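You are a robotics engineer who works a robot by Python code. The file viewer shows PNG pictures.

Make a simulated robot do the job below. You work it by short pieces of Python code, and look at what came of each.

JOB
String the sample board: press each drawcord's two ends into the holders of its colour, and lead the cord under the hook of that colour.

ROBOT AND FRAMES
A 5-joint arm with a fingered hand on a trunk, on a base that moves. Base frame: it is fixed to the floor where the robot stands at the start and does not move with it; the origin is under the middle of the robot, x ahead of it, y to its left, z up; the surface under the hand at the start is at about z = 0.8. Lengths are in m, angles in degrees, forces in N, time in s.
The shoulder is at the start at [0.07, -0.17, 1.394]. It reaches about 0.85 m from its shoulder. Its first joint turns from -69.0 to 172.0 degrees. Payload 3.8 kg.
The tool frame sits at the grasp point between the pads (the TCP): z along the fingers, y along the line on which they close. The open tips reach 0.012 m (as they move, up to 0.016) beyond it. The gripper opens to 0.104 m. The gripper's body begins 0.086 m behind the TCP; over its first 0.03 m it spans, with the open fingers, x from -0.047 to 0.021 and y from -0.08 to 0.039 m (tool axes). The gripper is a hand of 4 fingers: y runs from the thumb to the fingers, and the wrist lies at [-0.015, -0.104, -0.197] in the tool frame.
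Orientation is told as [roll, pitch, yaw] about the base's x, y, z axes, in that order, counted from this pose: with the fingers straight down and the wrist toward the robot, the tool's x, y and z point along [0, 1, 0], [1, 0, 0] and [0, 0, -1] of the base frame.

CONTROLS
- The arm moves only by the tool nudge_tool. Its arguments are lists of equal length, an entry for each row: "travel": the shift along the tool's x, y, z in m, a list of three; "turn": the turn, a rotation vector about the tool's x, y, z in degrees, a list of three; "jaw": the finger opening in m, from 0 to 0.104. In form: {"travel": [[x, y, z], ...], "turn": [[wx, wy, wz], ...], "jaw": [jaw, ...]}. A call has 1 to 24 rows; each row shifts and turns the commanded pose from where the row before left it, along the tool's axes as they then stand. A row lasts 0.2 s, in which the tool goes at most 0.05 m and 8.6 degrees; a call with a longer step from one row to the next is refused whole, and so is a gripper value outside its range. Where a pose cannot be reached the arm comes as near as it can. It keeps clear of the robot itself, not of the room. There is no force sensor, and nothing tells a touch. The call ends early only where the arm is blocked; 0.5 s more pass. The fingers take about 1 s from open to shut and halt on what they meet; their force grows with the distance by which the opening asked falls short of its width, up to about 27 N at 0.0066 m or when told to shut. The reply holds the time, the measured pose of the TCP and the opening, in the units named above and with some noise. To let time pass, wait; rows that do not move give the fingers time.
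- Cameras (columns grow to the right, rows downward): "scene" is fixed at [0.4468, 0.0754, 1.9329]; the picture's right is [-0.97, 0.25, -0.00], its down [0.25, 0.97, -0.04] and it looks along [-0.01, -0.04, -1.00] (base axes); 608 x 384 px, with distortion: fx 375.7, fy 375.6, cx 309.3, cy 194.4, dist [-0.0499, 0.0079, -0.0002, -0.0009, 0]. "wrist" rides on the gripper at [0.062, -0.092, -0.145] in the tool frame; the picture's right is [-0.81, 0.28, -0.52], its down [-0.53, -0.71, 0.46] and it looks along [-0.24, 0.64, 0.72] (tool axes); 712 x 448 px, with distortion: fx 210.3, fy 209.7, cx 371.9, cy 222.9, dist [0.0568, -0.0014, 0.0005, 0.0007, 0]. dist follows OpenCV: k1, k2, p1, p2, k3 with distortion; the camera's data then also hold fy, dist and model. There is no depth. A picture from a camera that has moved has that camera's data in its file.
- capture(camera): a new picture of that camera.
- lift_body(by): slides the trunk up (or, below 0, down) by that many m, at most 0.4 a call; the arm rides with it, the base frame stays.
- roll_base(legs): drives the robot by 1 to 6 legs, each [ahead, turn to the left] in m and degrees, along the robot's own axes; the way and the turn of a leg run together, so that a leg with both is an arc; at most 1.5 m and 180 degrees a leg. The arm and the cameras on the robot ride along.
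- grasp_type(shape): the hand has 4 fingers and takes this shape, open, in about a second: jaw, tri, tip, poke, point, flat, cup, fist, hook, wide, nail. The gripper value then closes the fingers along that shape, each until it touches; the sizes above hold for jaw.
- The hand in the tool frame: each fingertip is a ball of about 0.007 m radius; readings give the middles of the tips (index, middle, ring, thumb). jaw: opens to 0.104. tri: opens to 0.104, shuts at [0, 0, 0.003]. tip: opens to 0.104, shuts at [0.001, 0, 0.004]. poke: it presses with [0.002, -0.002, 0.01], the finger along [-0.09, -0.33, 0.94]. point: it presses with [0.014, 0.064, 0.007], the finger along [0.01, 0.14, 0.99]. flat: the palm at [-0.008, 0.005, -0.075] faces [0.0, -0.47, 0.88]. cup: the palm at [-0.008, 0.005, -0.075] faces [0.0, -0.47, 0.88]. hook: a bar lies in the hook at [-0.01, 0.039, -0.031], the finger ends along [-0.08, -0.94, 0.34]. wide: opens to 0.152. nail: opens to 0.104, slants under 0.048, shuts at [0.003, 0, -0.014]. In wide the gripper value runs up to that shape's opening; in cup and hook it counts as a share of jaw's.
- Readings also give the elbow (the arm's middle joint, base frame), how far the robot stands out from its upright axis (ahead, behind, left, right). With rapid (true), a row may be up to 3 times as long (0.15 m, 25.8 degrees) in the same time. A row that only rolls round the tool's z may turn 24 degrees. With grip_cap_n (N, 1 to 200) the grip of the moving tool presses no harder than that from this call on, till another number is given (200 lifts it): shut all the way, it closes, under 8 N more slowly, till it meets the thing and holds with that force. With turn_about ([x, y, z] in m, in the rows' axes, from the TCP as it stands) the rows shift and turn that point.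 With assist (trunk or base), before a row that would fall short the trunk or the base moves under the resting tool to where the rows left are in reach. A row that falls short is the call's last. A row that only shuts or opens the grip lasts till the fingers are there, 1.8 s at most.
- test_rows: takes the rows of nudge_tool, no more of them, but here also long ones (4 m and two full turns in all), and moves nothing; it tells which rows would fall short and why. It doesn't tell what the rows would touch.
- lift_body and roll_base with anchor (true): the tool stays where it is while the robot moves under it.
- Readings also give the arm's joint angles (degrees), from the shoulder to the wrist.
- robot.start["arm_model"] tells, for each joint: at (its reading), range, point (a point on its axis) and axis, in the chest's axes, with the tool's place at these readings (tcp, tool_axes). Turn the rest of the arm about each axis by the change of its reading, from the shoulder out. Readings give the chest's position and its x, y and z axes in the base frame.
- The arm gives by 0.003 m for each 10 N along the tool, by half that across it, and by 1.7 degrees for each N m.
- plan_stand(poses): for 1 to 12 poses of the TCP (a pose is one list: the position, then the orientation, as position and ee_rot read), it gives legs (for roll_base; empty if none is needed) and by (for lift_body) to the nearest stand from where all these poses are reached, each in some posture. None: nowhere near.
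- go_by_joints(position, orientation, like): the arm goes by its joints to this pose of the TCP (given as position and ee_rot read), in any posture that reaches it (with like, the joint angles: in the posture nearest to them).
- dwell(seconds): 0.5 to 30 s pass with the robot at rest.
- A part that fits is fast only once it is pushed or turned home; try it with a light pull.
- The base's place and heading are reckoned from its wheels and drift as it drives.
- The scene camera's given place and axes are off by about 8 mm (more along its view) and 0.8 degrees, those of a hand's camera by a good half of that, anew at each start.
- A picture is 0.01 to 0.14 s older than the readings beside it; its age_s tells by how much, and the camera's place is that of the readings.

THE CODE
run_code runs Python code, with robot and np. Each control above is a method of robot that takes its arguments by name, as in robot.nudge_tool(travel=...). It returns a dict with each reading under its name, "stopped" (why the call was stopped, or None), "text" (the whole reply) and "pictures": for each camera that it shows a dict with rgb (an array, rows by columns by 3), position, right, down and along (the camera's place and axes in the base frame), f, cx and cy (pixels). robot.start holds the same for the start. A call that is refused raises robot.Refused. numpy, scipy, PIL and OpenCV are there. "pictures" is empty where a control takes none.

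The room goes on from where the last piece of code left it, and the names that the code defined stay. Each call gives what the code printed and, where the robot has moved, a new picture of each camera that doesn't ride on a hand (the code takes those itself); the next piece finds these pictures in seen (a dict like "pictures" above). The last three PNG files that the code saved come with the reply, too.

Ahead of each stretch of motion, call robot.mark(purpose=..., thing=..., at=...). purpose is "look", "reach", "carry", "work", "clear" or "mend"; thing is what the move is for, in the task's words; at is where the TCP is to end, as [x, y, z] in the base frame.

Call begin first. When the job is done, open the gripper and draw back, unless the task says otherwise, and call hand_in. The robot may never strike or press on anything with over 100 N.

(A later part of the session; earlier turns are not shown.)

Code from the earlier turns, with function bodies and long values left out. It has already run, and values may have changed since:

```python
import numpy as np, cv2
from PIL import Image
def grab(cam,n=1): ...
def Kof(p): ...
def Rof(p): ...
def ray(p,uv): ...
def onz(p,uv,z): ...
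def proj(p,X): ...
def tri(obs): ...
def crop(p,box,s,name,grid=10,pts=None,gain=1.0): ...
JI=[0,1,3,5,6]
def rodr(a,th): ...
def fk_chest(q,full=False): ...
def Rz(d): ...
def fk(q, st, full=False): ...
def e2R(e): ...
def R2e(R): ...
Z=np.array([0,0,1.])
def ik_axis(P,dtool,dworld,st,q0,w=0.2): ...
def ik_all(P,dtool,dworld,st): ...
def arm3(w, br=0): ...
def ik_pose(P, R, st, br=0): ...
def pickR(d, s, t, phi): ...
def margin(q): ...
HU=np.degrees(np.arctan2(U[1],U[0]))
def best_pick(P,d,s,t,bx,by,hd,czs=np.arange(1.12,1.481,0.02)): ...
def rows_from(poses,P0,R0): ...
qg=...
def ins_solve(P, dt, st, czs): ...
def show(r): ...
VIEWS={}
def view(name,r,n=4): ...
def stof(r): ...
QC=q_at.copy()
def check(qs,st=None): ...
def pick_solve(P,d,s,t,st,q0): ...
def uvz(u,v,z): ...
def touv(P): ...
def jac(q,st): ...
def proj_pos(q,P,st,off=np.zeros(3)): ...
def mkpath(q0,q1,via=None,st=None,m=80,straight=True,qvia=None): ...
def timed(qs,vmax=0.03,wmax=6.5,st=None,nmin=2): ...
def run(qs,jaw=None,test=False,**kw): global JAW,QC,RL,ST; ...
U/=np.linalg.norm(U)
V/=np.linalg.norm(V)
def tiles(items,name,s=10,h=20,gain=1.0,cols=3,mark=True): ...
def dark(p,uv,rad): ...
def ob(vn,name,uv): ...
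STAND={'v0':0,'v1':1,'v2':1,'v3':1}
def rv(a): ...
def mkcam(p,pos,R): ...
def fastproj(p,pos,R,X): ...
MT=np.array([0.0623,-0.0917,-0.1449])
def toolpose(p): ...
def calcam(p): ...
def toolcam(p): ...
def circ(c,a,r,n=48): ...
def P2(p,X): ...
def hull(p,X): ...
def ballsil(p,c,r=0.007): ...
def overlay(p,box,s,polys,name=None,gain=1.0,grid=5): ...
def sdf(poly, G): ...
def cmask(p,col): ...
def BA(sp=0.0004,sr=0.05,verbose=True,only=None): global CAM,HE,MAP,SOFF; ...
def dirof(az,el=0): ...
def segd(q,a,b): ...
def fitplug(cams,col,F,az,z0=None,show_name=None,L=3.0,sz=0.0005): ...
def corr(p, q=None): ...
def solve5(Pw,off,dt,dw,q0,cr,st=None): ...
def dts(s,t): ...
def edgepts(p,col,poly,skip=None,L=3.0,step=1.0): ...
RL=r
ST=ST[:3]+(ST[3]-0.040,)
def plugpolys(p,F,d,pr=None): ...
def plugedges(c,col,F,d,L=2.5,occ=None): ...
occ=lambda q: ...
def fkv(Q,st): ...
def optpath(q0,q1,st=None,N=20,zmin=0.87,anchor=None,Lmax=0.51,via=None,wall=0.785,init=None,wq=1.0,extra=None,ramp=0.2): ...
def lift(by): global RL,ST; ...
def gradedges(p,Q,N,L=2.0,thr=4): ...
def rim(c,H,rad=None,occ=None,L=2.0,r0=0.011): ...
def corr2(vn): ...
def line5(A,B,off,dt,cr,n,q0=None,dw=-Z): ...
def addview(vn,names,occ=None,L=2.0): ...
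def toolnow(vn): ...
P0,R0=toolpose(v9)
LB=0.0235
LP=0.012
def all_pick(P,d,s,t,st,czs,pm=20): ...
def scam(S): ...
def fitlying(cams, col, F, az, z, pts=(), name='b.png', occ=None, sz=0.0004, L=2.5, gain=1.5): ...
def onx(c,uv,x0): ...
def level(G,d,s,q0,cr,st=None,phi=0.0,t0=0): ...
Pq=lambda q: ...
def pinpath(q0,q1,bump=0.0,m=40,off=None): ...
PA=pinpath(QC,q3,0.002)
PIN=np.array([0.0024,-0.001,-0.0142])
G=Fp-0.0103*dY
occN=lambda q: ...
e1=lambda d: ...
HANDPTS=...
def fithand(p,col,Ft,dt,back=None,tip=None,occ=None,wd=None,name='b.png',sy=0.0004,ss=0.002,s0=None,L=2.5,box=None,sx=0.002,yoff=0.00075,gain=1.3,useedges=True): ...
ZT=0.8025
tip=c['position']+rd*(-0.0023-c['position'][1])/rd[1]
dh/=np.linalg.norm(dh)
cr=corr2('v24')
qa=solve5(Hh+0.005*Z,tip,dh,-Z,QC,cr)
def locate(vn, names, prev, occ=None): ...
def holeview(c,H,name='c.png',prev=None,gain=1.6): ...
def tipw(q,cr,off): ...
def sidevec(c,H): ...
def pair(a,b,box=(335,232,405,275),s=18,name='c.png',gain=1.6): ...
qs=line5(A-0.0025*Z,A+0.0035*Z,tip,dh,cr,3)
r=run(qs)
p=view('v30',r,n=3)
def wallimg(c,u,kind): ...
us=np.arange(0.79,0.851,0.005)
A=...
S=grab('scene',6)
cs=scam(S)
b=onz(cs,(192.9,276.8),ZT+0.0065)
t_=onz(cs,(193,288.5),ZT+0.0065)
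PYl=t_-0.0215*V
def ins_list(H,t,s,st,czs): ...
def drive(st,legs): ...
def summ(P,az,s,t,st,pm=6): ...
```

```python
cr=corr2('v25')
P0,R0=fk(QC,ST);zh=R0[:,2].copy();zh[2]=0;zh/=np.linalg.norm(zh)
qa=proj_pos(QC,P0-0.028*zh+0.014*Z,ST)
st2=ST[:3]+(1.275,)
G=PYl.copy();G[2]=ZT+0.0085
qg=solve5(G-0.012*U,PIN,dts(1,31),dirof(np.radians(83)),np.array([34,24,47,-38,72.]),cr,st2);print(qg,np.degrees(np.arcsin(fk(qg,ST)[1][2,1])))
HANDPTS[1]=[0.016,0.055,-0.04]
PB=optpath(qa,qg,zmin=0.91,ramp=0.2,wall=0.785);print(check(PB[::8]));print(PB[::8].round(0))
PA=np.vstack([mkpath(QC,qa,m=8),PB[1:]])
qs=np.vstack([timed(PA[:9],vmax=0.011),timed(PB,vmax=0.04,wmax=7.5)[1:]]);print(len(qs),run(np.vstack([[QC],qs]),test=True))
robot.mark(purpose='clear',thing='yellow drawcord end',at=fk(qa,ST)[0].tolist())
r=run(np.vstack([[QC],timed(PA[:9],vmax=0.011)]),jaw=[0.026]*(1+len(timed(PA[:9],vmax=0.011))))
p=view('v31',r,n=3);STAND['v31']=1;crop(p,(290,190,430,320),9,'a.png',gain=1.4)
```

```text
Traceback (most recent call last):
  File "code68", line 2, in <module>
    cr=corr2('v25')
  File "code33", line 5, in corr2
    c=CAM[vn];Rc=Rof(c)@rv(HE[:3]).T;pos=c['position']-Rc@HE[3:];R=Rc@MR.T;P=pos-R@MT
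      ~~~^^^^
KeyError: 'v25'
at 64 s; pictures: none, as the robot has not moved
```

```python
CR0=(uvz(-0.0003,0.0027,0.0004),np.eye(3));cr=CR0
def view(name,r=None,n=3):
    r=r or RL
    p=grab('wrist',n); p['P']=np.array(r['position']); p['R']=e2R(r['ee_rot']); p['r']=r; p['q']=QC.copy();p['st']=ST;VIEWS[name]=p;STAND[name]=CUR; return p
CUR=1
P0,R0=fk(QC,ST);zh=R0[:,2].copy();zh[2]=0;zh/=np.linalg.norm(zh)
qa=proj_pos(QC,P0-0.028*zh+0.014*Z,ST)
st2=ST[:3]+(1.275,)
G=PYl.copy();G[2]=ZT+0.0085
qg=solve5(G-0.012*U,PIN,dts(1,31),dirof(np.radians(83)),np.array([34,24,47,-38,72.]),cr,st2);print(qg,np.degrees(np.arcsin(fk(qg,ST)[1][2,1])))
PB=optpath(qa,qg,zmin=0.91,ramp=0.2,wall=0.785);print(check(PB[::8]));print(PB[::8].round(0))
qs=timed(mkpath(QC,qa,m=8),vmax=0.011)
robot.mark(purpose='clear',thing='yellow drawcord end',at=fk(qa,ST)[0].tolist())
r=run(np.vstack([[QC],qs]),jaw=[0.026]*(1+len(qs)))
p=view('v31');crop(p,(290,190,430,320),9,'a.png',gain=1.4)
```

```text
[ 33.1501  22.7248  45.7353 -37.9408  72.0149] -0.6114158404968527
[[ 0.5189 -0.0555  0.8486  0.5262  0.8331  0.3108  1.2137  0.4407  0.9606]
 [ 0.5548  0.0005  0.8899  0.5652  0.8748  0.3459  1.2309  0.4963  0.9898]
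 [ 0.5881  0.0552  0.9238  0.5983  0.9096  0.3759  1.2418  0.5408  1.0171]
 [ 0.6179  0.107   0.9418  0.6217  0.9239  0.3902  1.2355  0.5643  1.0303]
 [ 0.6451  0.1564  0.9494  0.6522  0.9279  0.3933  1.2162  0.5738  1.0334]
 [ 0.6699  0.204   0.9513  0.686   0.928   0.392   1.192   0.5777  1.0337]
 [ 0.6925  0.25    0.9506  0.7165  0.929   0.3911  1.1702  0.5814  1.0368]
 [ 0.7123  0.2945  0.9492  0.7435  0.9339  0.3931  1.1561  0.5875  1.0462]
 [ 0.7286  0.3369  0.9489  0.7663  0.9443  0.399   1.153   0.5975  1.0633]
 [ 0.7401  0.3763  0.9515  0.7832  0.9576  0.4092  1.1636  0.6116  1.0884]
 [ 0.745   0.4113  0.9591  0.7992  0.9649  0.4231  1.191   0.6292  1.1216]]
[[-41.  37.  52.  60. -35.]
 [-40.  44.  59.  58. -24.]
 [-37.  49.  65.  54. -14.]
 [-32.  50.  68.  47.  -3.]
 [-24.  48.  70.  37.   7.]
 [-16.  43.  70.  26.  18.]
 [ -8.  39.  69.  14.  29.]
 [  1.  34.  66.   1.  40.]
 [ 11.  30.  62. -12.  50.]
 [ 22.  26.  56. -25.  61.]
 [ 33.  23.  46. -38.  72.]]
t 65.9 pos [0.4888, -0.1827, 0.8492] rot [-56.6, -4.6, 105.3] w 0.0262 stopped None
  q [-40.9, 37.3, 0.0, 51.5, 0.0, 60.0, -34.9] base [0.0417, 0.0451, 45.2] chest [0.042, 0.0415, 1.4369] [0.7061, 0.7081, 0.0002] tips [0.0022, 0.0204, -0.0131] [0.0033, -0.0204, -0.0148]
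  dq [ 0.  -0.1 -0.  -0.1 -0.2] dP uvz mm [0.1 1.7 0.6] dR [-0.2 -0.  -0.2]
at 66 s; pictures: scene, a.png
```

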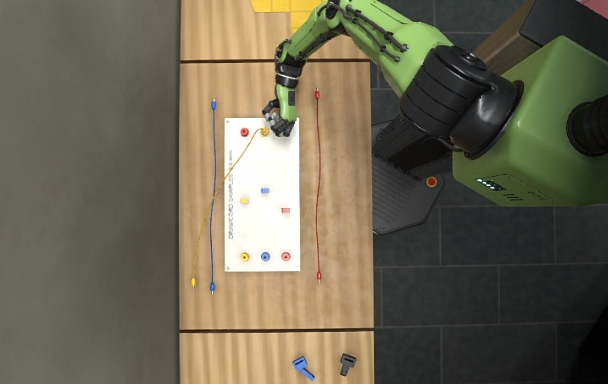

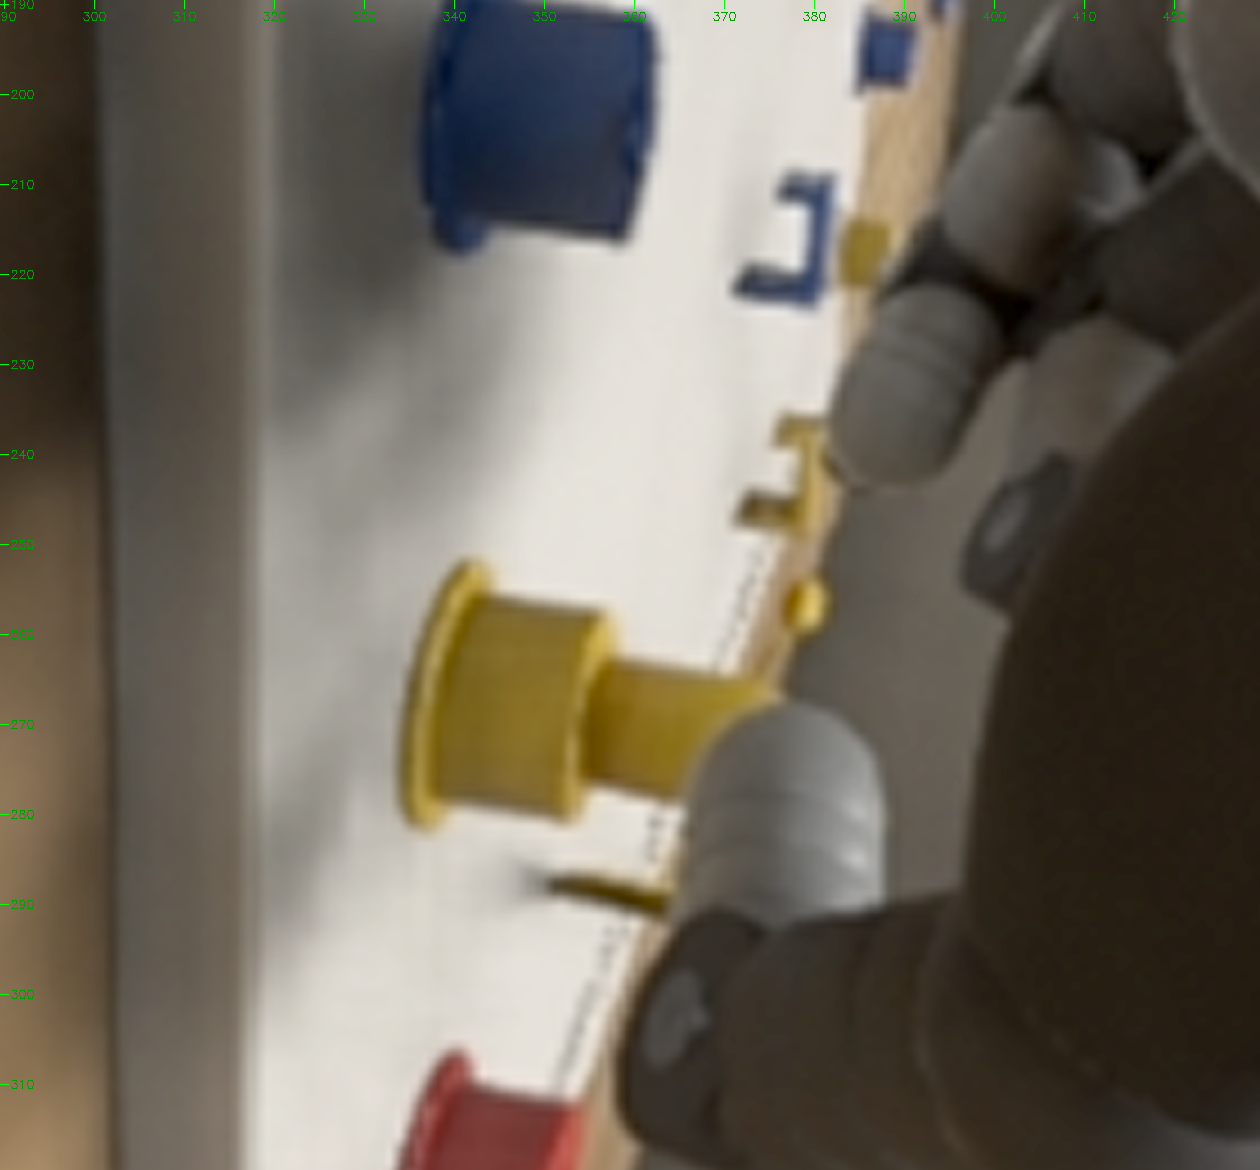

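```python
PB=optpath(QC,qg,zmin=0.91,ramp=0.15,wall=0.785,via=[(0.15,np.array([0.518,-0.035,0.915]),[300,300,300])]);print(check(PB[::6]))
qs=timed(PB,vmax=0.042,wmax=8);print(len(qs),run(qs,test=True))
robot.mark(purpose='reach',thing='yellow drawcord end',at=(G+0.03*Z).tolist())
r=run(qs,jaw=0.023)
if not r['stopped']:
    p=view('v32');crop(p,(0,0,712,448),2,'b.png',grid=50)
    r=lift(1.275+0.03-ST[3]);p=view('v33');crop(p,(280,170,460,330),7,'a.png',gain=1.5)
```

```text
[[ 0.5189 -0.0555  0.8486  0.5262  0.8331  0.3108  1.2137  0.4407  0.9606]
 [ 0.5174 -0.0477  0.8882  0.5291  0.8744  0.3371  1.2507  0.4741  1.0007]
 [ 0.5196 -0.0333  0.9195  0.5515  0.908   0.3685  1.283   0.5098  1.0358]
 [ 0.5304 -0.0071  0.9361  0.574   0.9246  0.3912  1.2971  0.5371  1.0544]
 [ 0.5476  0.0268  0.9434  0.5919  0.9308  0.4027  1.2956  0.554   1.061 ]
 [ 0.5691  0.0655  0.9456  0.6056  0.9314  0.405   1.282   0.5623  1.0594]
 [ 0.5932  0.1069  0.9453  0.6155  0.9289  0.4012  1.2589  0.5649  1.0528]
 [ 0.6185  0.1499  0.9438  0.6437  0.9256  0.3947  1.2301  0.5649  1.0443]
 [ 0.6442  0.1936  0.942   0.6734  0.9234  0.3887  1.2004  0.5653  1.0378]
 [ 0.6692  0.2376  0.9406  0.704   0.9242  0.3855  1.1747  0.5683  1.0363]
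 [ 0.6926  0.2811  0.9403  0.7315  0.9292  0.3865  1.1569  0.5753  1.042 ]
 [ 0.7136  0.3234  0.9418  0.7537  0.9391  0.3923  1.15    0.5866  1.056 ]
 [ 0.7308  0.3635  0.9462  0.7728  0.9522  0.4027  1.1565  0.6023  1.0784]
 [ 0.7427  0.4002  0.9548  0.7945  0.961   0.4174  1.1791  0.6219  1.1093]]
23 every row is in reach
t 71.1 pos [0.8254, 0.2133, 0.9586] rot [31.0, 0.7, -21.7] w 0.0244 stopped None
  q [33.0, 22.7, 0.0, 46.3, 0.0, -38.5, 72.1] base [0.0417, 0.0451, 45.2] chest [0.0409, 0.0408, 1.4348] [0.7061, 0.7081, 0.0] tips [0.0021, 0.0189, -0.0141] [0.0028, -0.0187, -0.0149]
  dq [-0.2 -0.   0.6 -0.6  0.1] dP uvz mm [ 0.1  2.9 -0.5] dR [ 0.   0.1 -0.1]
t 73.2 pos [0.8257, 0.2132, 0.8268] rot [31.1, 0.6, -21.6] w 0.0244 stopped None
  q [33.1, 22.7, 0.0, 45.8, 0.0, -38.0, 72.0] base [0.0417, 0.0451, 45.2] chest [0.042, 0.0411, 1.3058] [0.7061, 0.7081, 0.0002] tips [0.0021, 0.0189, -0.0141] [0.0028, -0.0187, -0.0149]
at 73 s; pictures: scene, b.png, a.png
```

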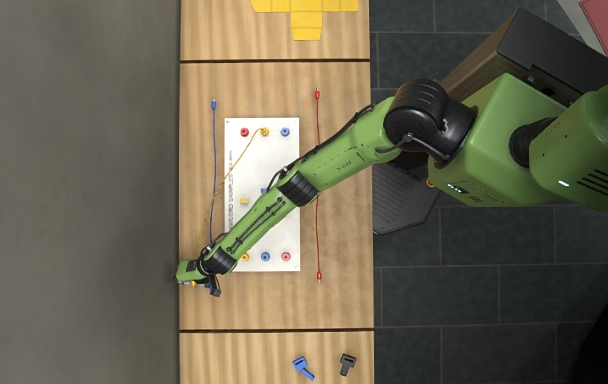

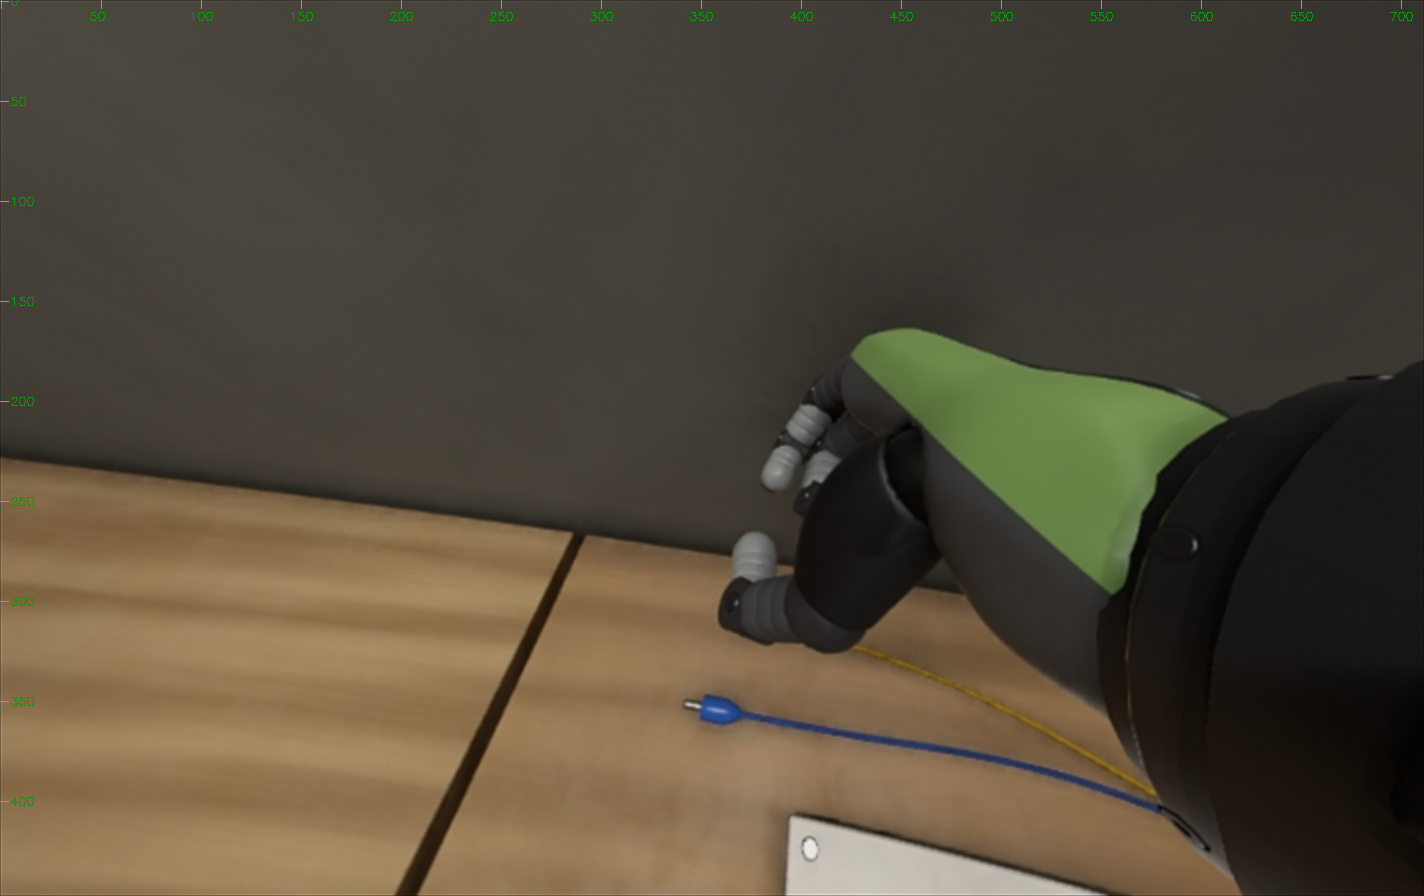

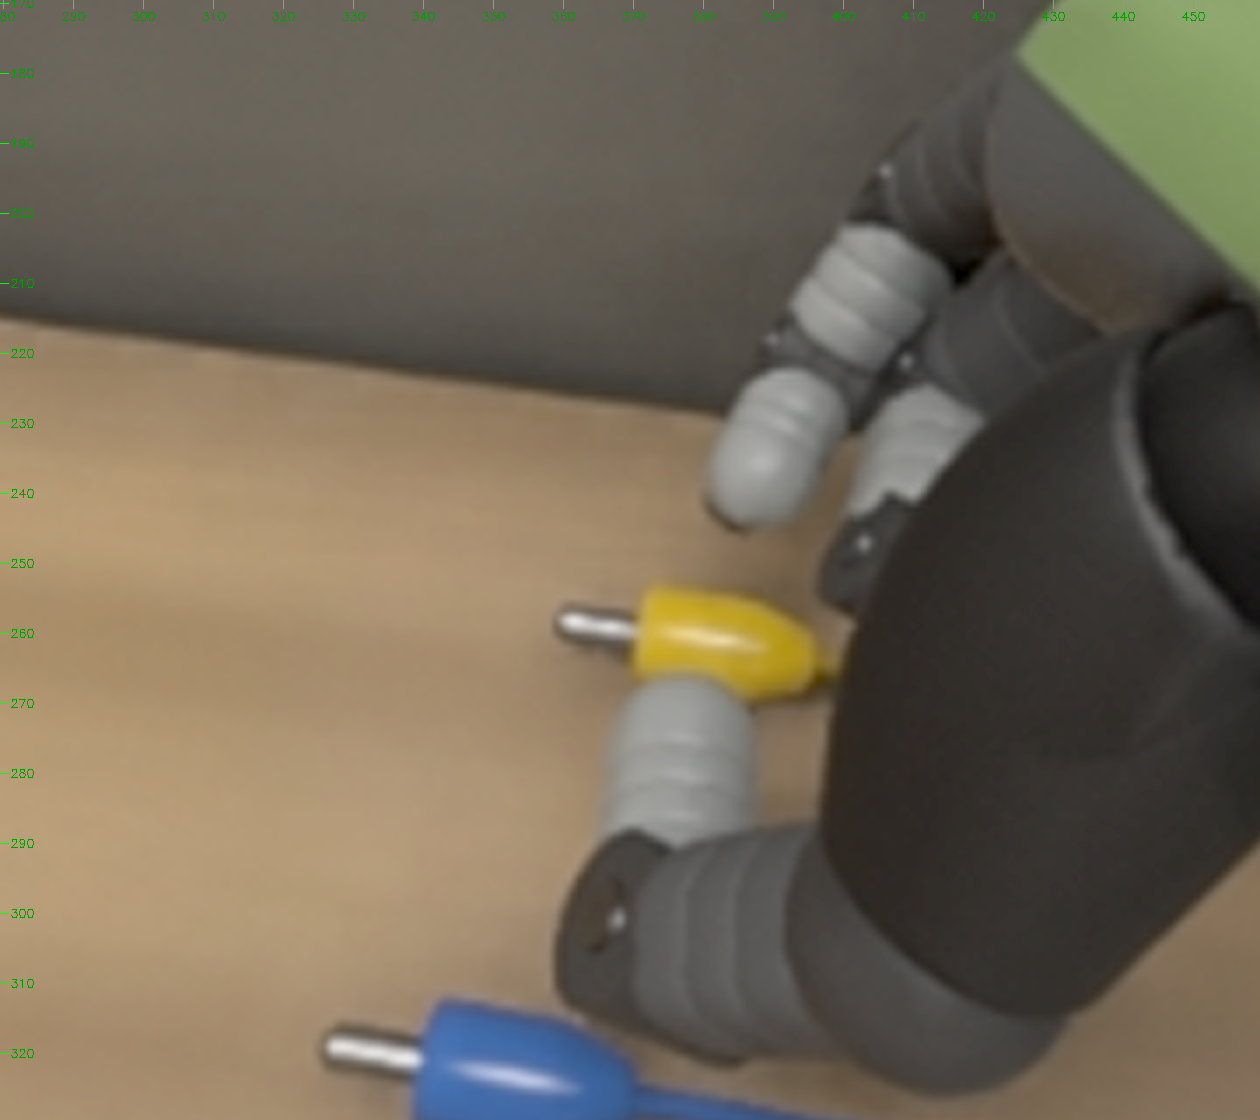

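```python
def fkcam(p,cr=None):
    cr=cr or CR0;P,R=fk(p['q'],p['st']);P=P+cr[0];R=cr[1]@R;t=toolcam(p)
    return mkcam(p,P+R@t['position'],R@Rof(t))
v33=VIEWS['v33'];c=fkcam(v33);print(touv(calcam(v33)['position']-c['position'])*1000,touv(calcam(VIEWS['v32'])['position']-fkcam(VIEWS['v32'])['position'])*1000)
b=onz(c,(395.5,264.7),ZT+0.0065);f_=onz(c,(371.5,260),ZT+0.0065);d=f_-b
Fp,azp=fitlying([c],'Y',f_,np.arctan2(d@V,d@U),ZT+0.0065,pts=[(c,'tip',(360,258.2))],gain=1.2,occ=lambda q:q[1]>264 and 369<q[0]<388)
c2=fkcam(VIEWS['v32'])
Fb,azb=fitlying([c,c2],'B',uvz(0.696,0.433,0.809),np.pi/2,0.809,pts=[(c,'tip',(326.5,319))],gain=1.2,sz=0.01,name='c.png')
print(touv(tipw(QC,CR0,PIN)))
```

```text
[-0.03    0.4854  0.7561] [ 0.2568  1.3817 -0.4373]
plug F [0.7568 0.4192 0.8091] az 89.4 rms 0.18 [32]
plug F [0.7003 0.4347 0.8038] az 89.4 rms 0.47 [68, 42]
[0.7432 0.4088 0.841 ]
at 73 s; pictures: b.png, c.png
```

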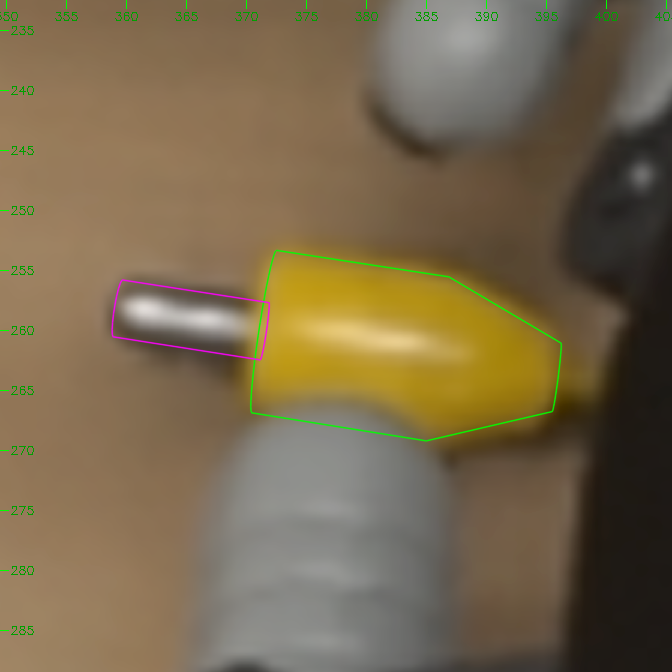

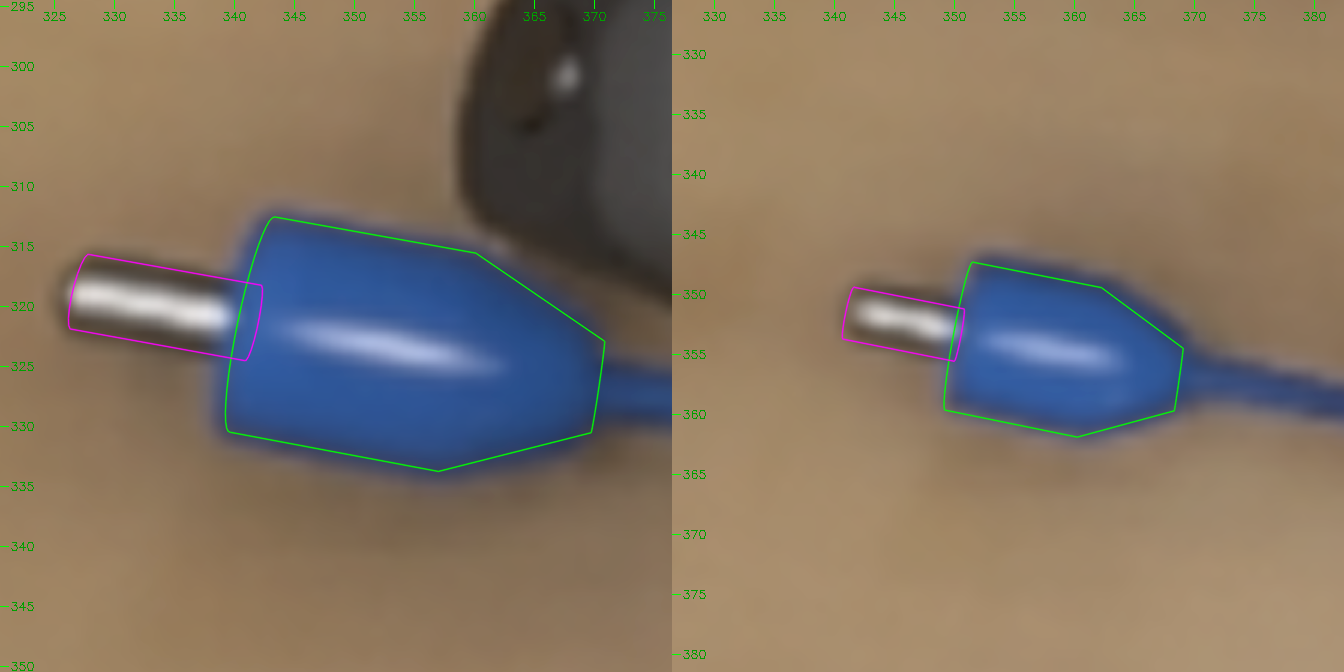

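```python
dY=dirof(azp);G=Fp-0.0093*dY-0.0045*U;G[2]=ZT+0.0080
st2=ST[:3]+(ST[3]-0.03,)
qg=solve5(G,PIN,dts(1,31),dirof(np.radians(83.5)),QC,CR0,st2);print(qg,np.degrees(np.arcsin(fk(qg,ST)[1][2,1])))
robot.mark(purpose='reach',thing='yellow drawcord end',at=fk(qg,st2)[0].tolist())
r=run([(QC+qg)/2,qg]);r=lift(-0.03)
p=view('v34');c=fkcam(p);print(touv(calcam(p)['position']-c['position'])*1000,(np.array(r['joint angles'])[JI]-QC).round(1))
b_=(345,215,410,295)
Image.fromarray(np.hstack([overlay(c,b_,11,plugpolys(c,Fp,dY),gain=1.3),crop(c,b_,11,None,gain=1.3,grid=5)])).save('a.png')
```

```text
[ 35.2718  22.8802  41.4208 -34.9573  70.5388] 0.20581552256941035
t 74.0 pos [0.8355, 0.2115, 0.8263] rot [31.0, 0.0, -21.1] w 0.0244 stopped None
  q [35.5, 22.8, 0.0, 41.0, 0.0, -35.0, 70.5] base [0.0417, 0.0451, 45.2] chest [0.0417, 0.0419, 1.3048] [0.7061, 0.7081, -0.0002] tips [0.0021, 0.0189, -0.0141] [0.0028, -0.0187, -0.0149]
  dq [ 0.2 -0.1 -0.4 -0.  -0. ] dP uvz mm [ 1.3  2.6 -0.4] dR [ 0.1  0.2 -0. ]
t 75.0 pos [0.8345, 0.2108, 0.7964] rot [31.0, -0.1, -21.2] w 0.0243 stopped None
  q [35.4, 22.9, 0.0, 41.3, 0.0, -35.1, 70.6] base [0.0417, 0.0451, 45.2] chest [0.0424, 0.0409, 1.2757] [0.7061, 0.7081, 0.0002] tips [0.0021, 0.0189, -0.0141] [0.0028, -0.0187, -0.0149]
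[ 1.3515 -1.0278  0.3453] [ 0.1  0.  -0.1 -0.1  0.1]
at 75 s; pictures: scene, a.png
```

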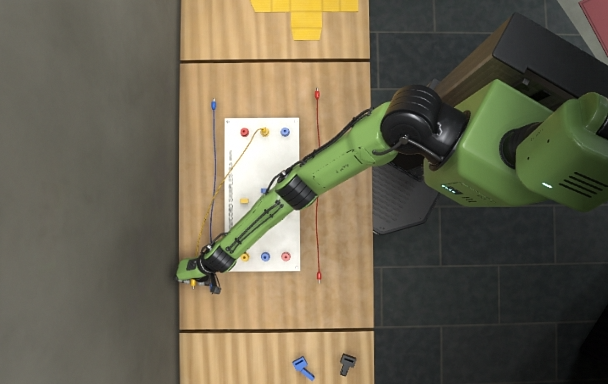

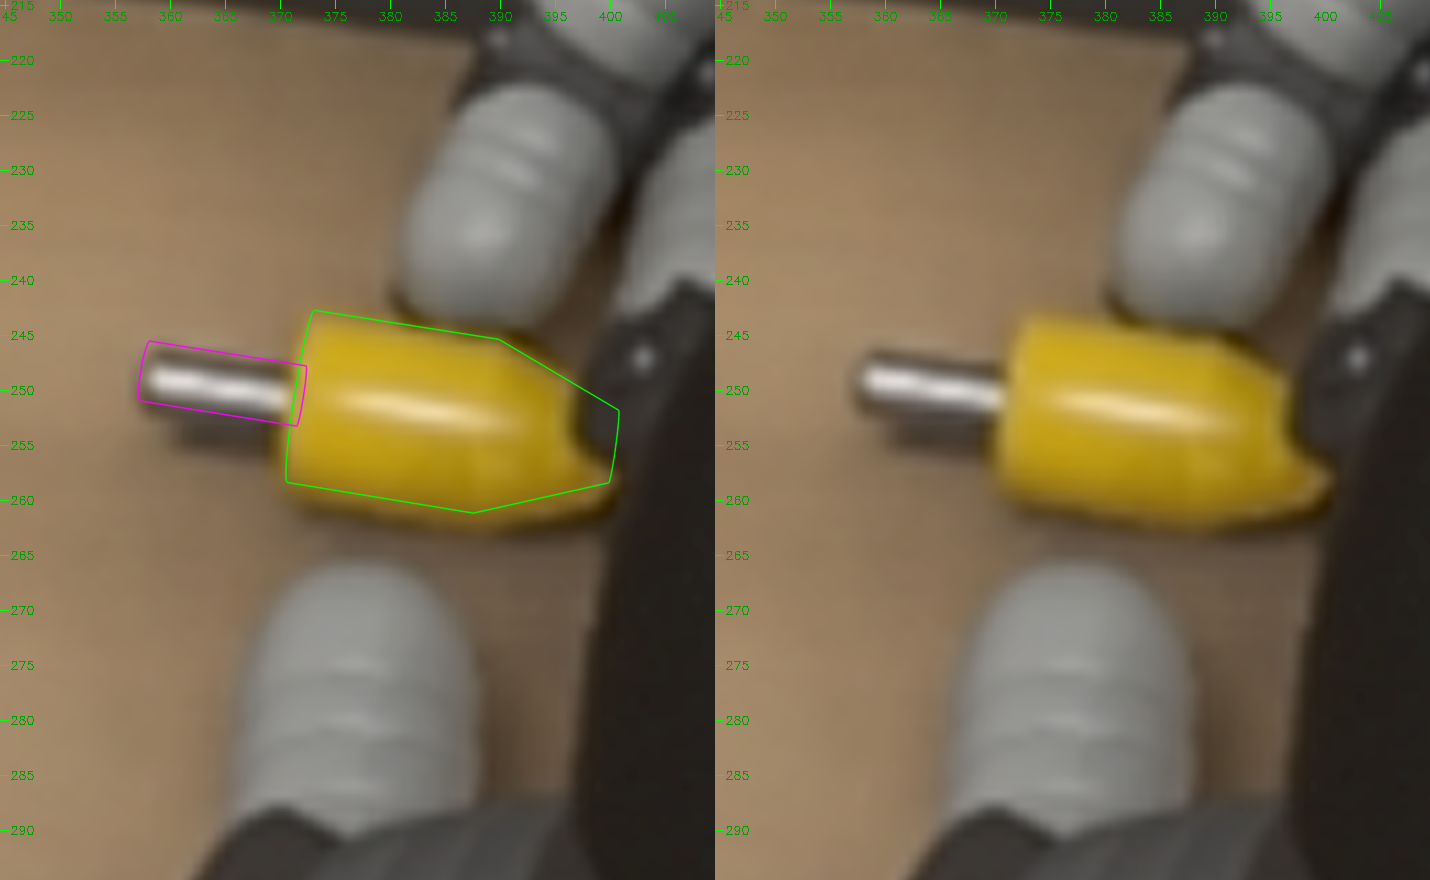

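```python
r=run([QC],jaw=[0.0],grip_cap_n=8)
p=view('v35');P,R=fk(QC,ST);P=P+CR0[0];print([touv(P+R@np.array(r['fingertips'][j])) for j in (0,3)])
Fh,dh=fithand(p,'Y',np.array([0.0095,-0.002,-0.0087]),dts(1,31),occ=lambda q:(q[1]>257.5 and 370<q[0]<390.5) or q[0]>395,wd=[(R.T@Z,0.03)]);print(touv(P+R@Fh))
```

```text
t 76.5 pos [0.8346, 0.2111, 0.7959] rot [31.0, 0.0, -21.2] w 0.0086 stopped None
  q [35.4, 22.9, 0.0, 41.2, 0.0, -35.0, 70.6] base [0.0417, 0.0451, 45.2] chest [0.0427, 0.0409, 1.2757] [0.7061, 0.7081, -0.0001] tips [0.0037, 0.0099, -0.0142] [0.0022, -0.0144, -0.0143]
  dq [ 0.1  0.  -0.2 -0.   0.1] dP uvz mm [ 0.5  2.  -0.8] dR [ 0.1  0.2 -0.1]
[array([0.7631, 0.4098, 0.8112]), array([0.7388, 0.4112, 0.8104])]
F [ 9.169  -2.0692 -7.6718] d [ 0.8523 -0.0585  0.5198] t 31.4 yaw -3.4 tip [19.3964 -2.7708 -1.4342] sd tip [0.873  0.8068 0.2295] s 8.7 off [-1.3 -0.1  2. ] rms 0.36 37
[0.7522 0.4191 0.8084]
at 77 s; pictures: scene, b.png
```

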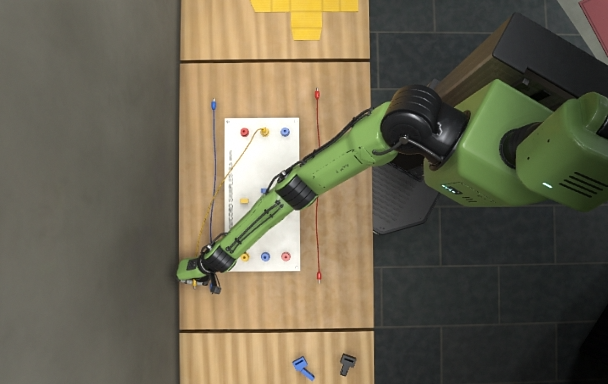

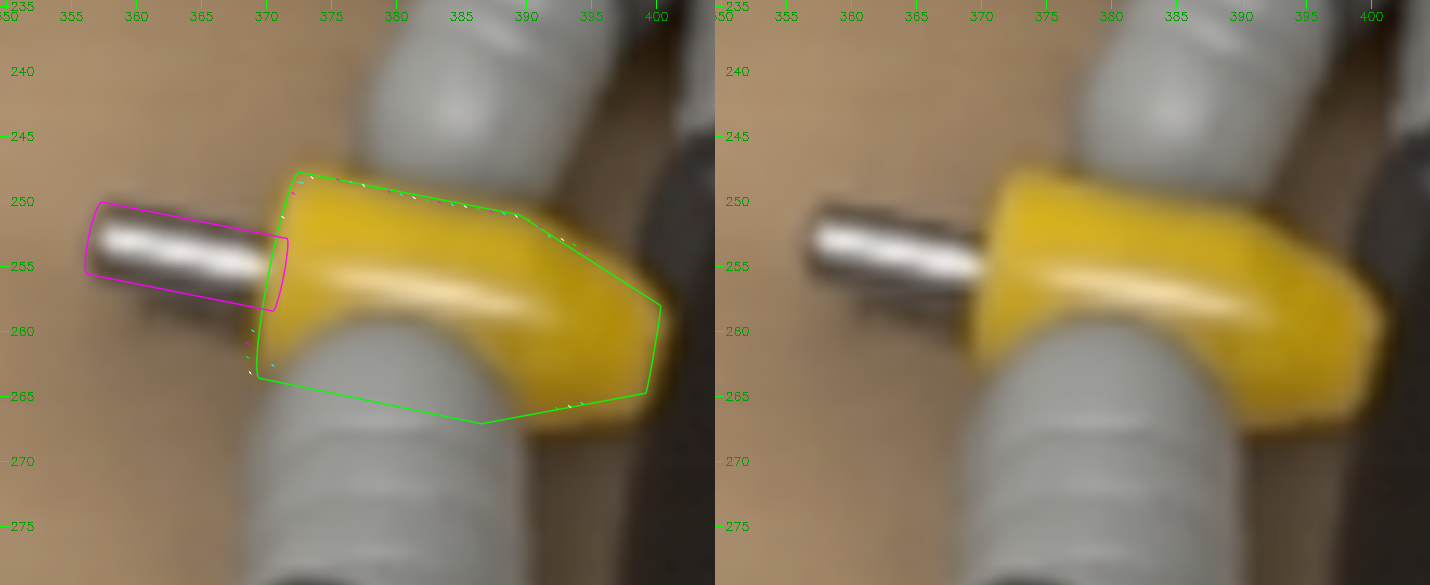

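```python
tip=Fh+LP*dh
st1=ST[:3]+(ST[3]+0.09,)
Hh=MAP['hY_l'].copy()
qi=solve5(Hh+0.016*Z,tip,dh,-Z,np.array([-3,18,82,-15,-48.]),CR0,st1);print(qi,touv(fk(qi,st1)[0]))
ANC=MAP['hY_r']+0.026*Z
vias=[(0.2,np.array([0.715,0.398,0.975]),[400,400,400]),(0.35,np.array([0.665,0.407,1.02]),[400,400,400]),(0.55,np.array([0.612,0.415,1.0]),[400,400,400]),(0.8,np.array([0.617,0.385,0.905]),[400,400,400])]
PATH=optpath(QC,qi,st1,zmin=0.875,via=vias,ramp=0.15,N=20)
def backpt(q,st=None): 
    p,R=fk(q,st or ST);return p+CR0[0]+R@(Fh-LB*dh)
print(np.c_[check(PATH[::4],st1)[:,:7],[np.linalg.norm(backpt(q,st1)-ANC) for q in PATH[::4]],[(fk(q,ST)[1]@dh)[2] for q in PATH[::4]]]);print(PATH[::8].round(0))
print(np.linalg.norm(backpt(QC)-ANC))
```

```text
[ -4.4693  19.9849  84.9237 -14.0023 -45.5086] [0.6067 0.3338 0.8624]
[[ 0.7541  0.4123  0.8867  0.8078  0.8929  0.4283  1.1268  0.495  -0.0068]
 [ 0.7486  0.4093  0.9079  0.7975  0.914   0.4203  1.1095  0.4926 -0.0436]
 [ 0.7399  0.405   0.9305  0.7823  0.9366  0.4141  1.0978  0.4892 -0.0978]
 [ 0.7285  0.4011  0.9533  0.7666  0.955   0.4093  1.0902  0.4863 -0.1647]
 [ 0.7149  0.3989  0.9748  0.7515  0.9702  0.4051  1.0855  0.4852 -0.2378]
 [ 0.6991  0.4     0.9938  0.7331  0.9837  0.4007  1.082   0.4867 -0.3086]
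 [ 0.6822  0.4031  1.009   0.7127  0.9944  0.3955  1.0787  0.4894 -0.3747]
 [ 0.665   0.4069  1.0191  0.6919  1.0009  0.3888  1.0749  0.4919 -0.4355]
 [ 0.6485  0.4104  1.0222  0.6737  1.0015  0.3803  1.0701  0.4925 -0.4914]
 [ 0.6337  0.4132  1.0195  0.657   0.9972  0.3704  1.0648  0.4914 -0.544 ]
 [ 0.6214  0.4148  1.0118  0.6429  0.9887  0.3602  1.0596  0.4884 -0.5958]
 [ 0.613   0.4148  0.9995  0.6324  0.9764  0.3508  1.0551  0.4836 -0.6496]
 [ 0.6098  0.4125  0.9828  0.6269  0.9606  0.3436  1.0519  0.4767 -0.7077]
 [ 0.6101  0.4082  0.9635  0.6246  0.9428  0.3384  1.0496  0.4685 -0.7668]
 [ 0.6121  0.4021  0.9432  0.624   0.9246  0.3346  1.0481  0.4593 -0.8234]
 [ 0.6146  0.3942  0.9235  0.6235  0.9073  0.3317  1.047   0.4493 -0.8747]
 [ 0.6163  0.3846  0.9059  0.6218  0.8923  0.329   1.046   0.4385 -0.9185]
 [ 0.6157  0.3733  0.8921  0.6173  0.8793  0.3256  1.0452  0.4264 -0.9535]
 [ 0.6135  0.3608  0.8808  0.6108  0.8668  0.3217  1.0446  0.4134 -0.9792]
 [ 0.6104  0.3475  0.8712  0.6044  0.8561  0.3176  1.0444  0.3997 -0.9948]
 [ 0.6067  0.3338  0.8624  0.6007  0.8464  0.3134  1.0446  0.3856 -1.    ]]
[[ 35.  23.  41. -35.  71.]
 [ 24.  25.  63. -36.  59.]
 [ 16.  28.  79. -34.  47.]
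 [ 11.  29.  90. -32.  35.]
 [  7.  27.  96. -29.  24.]
 [  5.  24.  98. -26.  13.]
 [  3.  22.  96. -24.   1.]
 [  3.  20.  91. -22. -10.]
 [  2.  19.  87. -19. -22.]
 [ -1.  19.  85. -17. -34.]
 [ -4.  20.  85. -14. -46.]]
0.4955663874388458
at 77 s; pictures: none, as the robot has not moved
```

```python
robot.mark(purpose='carry',thing='yellow drawcord end',at=fk(qi,st1)[0].tolist())
r=lift(0.09)
if r['gripper_width']>0.005:
    r=run(timed(PATH[:57],vmax=0.022))
    p=view('v36');crop(p,(0,0,712,448),2,'a.png',grid=50)
    S=grab('scene',2);crop(S,(170,100,330,310),6,'b.png')
```

```text
t 78.2 pos [0.8359, 0.2124, 0.8849] rot [31.0, 0.0, -21.2] w 0.0085 stopped None
  q [35.3, 22.9, 0.0, 41.7, 0.0, -35.5, 70.6] base [0.0417, 0.0451, 45.2] chest [0.0409, 0.0413, 1.362] [0.7061, 0.7081, -0.0003] tips [0.0032, 0.0096, -0.0138] [0.0022, -0.0144, -0.0143]
t 82.0 pos [0.6937, 0.2378, 0.9435] rot [-34.5, -29.4, 65.9] w 0.0085 stopped None
  q [2.9, 20.2, 0.0, 91.8, 0.0, -22.1, -9.9] base [0.0417, 0.0451, 45.2] chest [0.0405, 0.0411, 1.362] [0.7061, 0.7081, 0.0] tips [0.0032, 0.0096, -0.0138] [0.0025, -0.0132, -0.0143]
  dq [-0.1  0.1  0.6 -0.5  0.2] dP uvz mm [-0.6  2.6  0.3] dR [ 0.1  0.1 -0.2]
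at 82 s; pictures: scene, a.png, b.png
```

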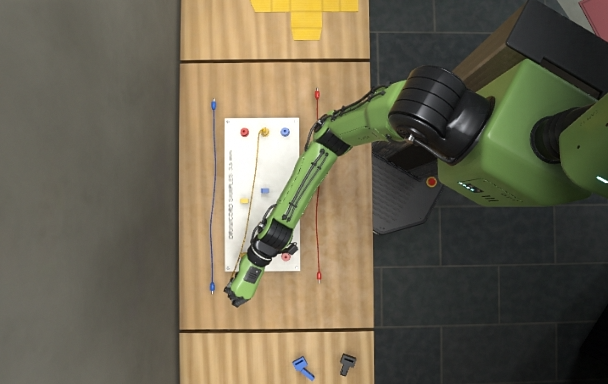

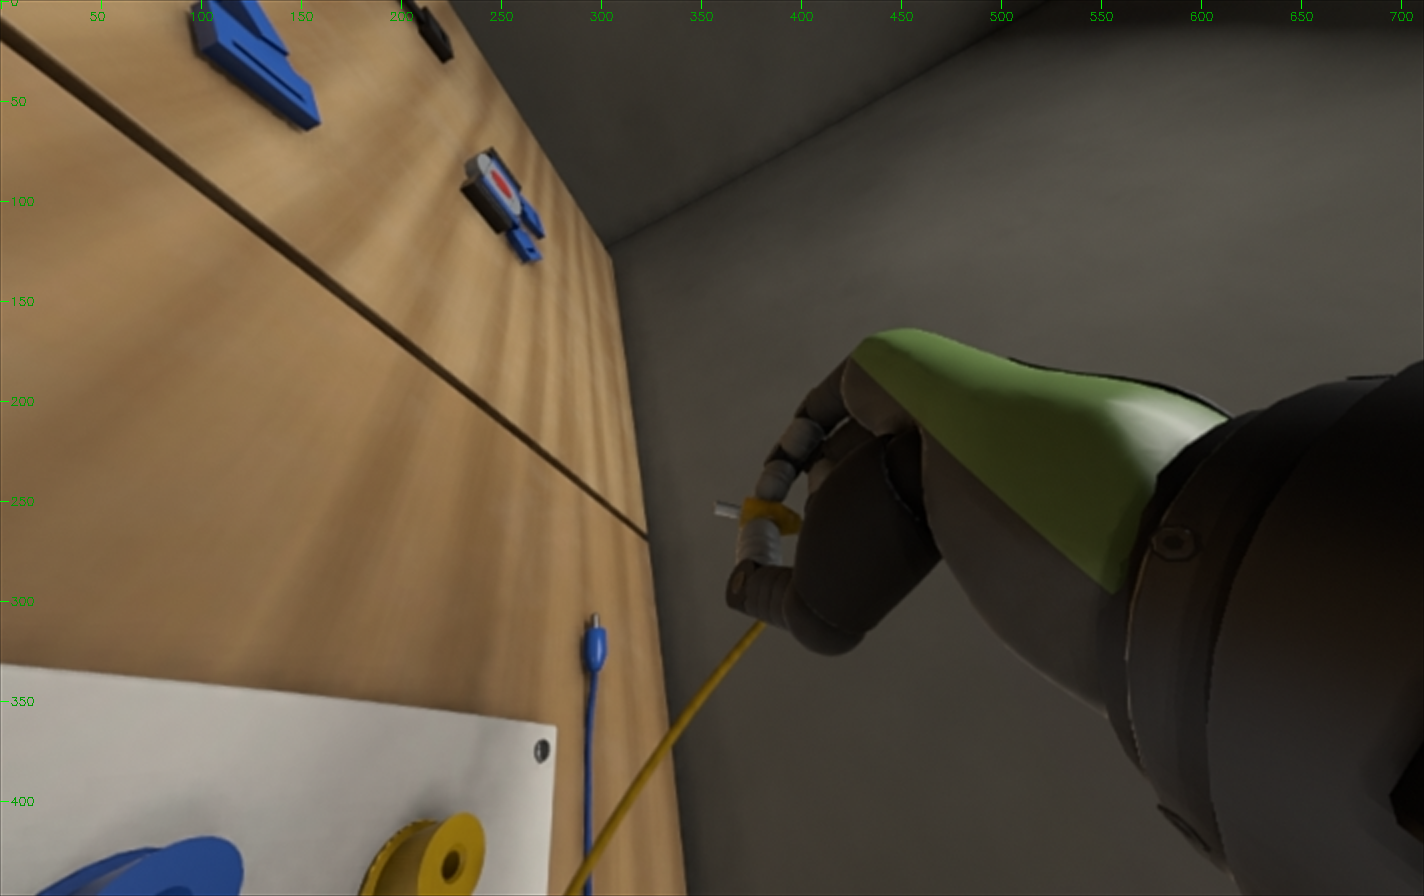

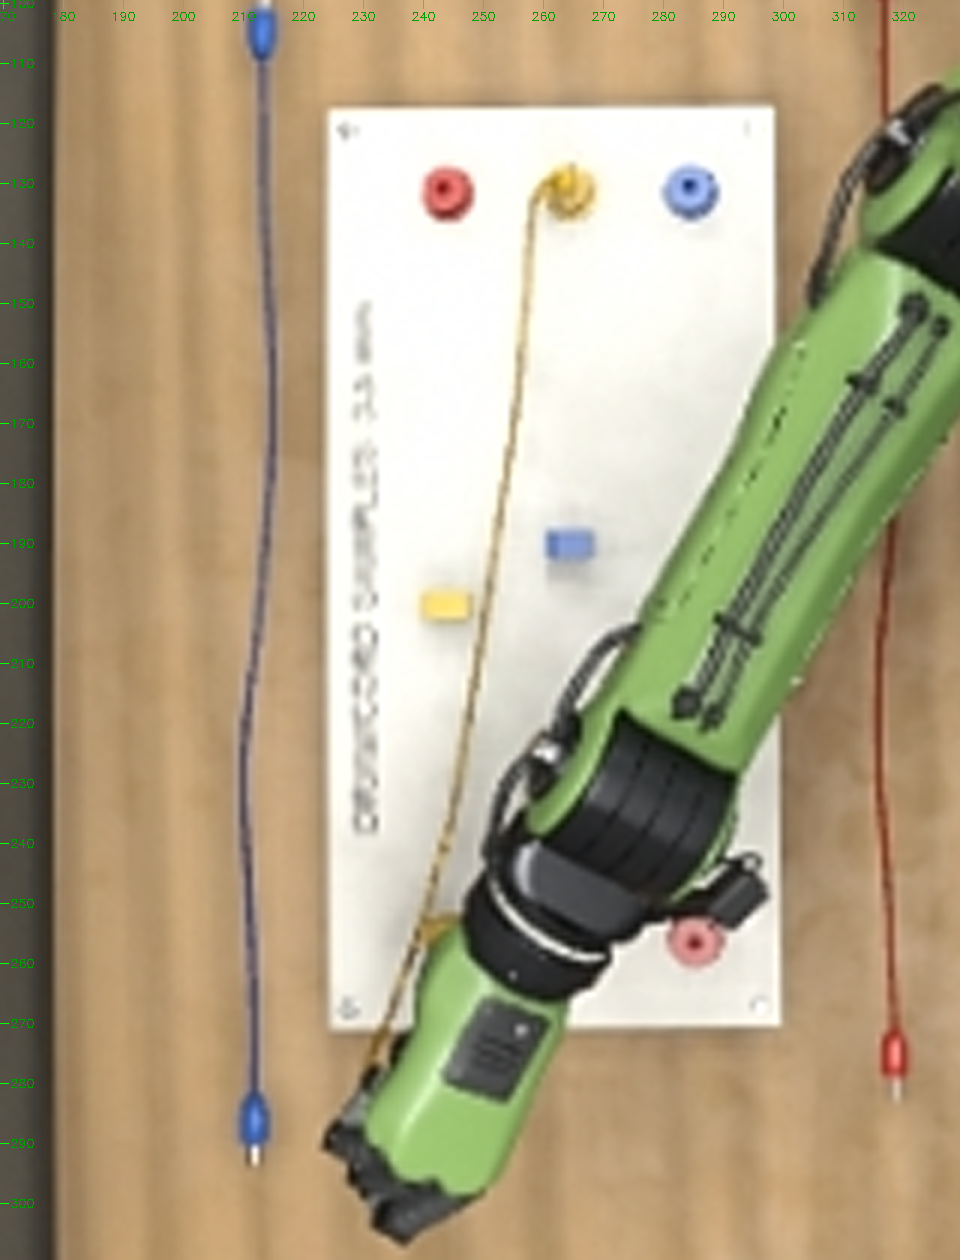

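```python
r=run(timed(PATH[56:],vmax=0.018))
p=view('v37');crop(p,(0,0,712,448),2,'a.png',grid=50)
crop(p,(310,215,410,295),13,'c.png',grid=5,gain=1.4)
S=grab('scene',2);crop(S,(200,100,330,290),7,'b.png')
```

```text
t 84.2 pos [0.6728, 0.1726, 0.862] rot [-58.7, -3.2, 85.7] w 0.0085 stopped None
  q [-4.6, 20.1, 0.0, 85.4, 0.0, -14.4, -45.7] base [0.0417, 0.0451, 45.2] chest [0.0404, 0.0413, 1.362] [0.7061, 0.7081, -0.0001] tips [0.0032, 0.0096, -0.0138] [0.0025, -0.0132, -0.0143]
  dq [-0.1  0.1  0.5 -0.4 -0.2] dP uvz mm [ 1.   2.5 -0.4] dR [-0.2 -0.1  0.1]
at 84 s; pictures: scene, a.png, c.png, b.png
```

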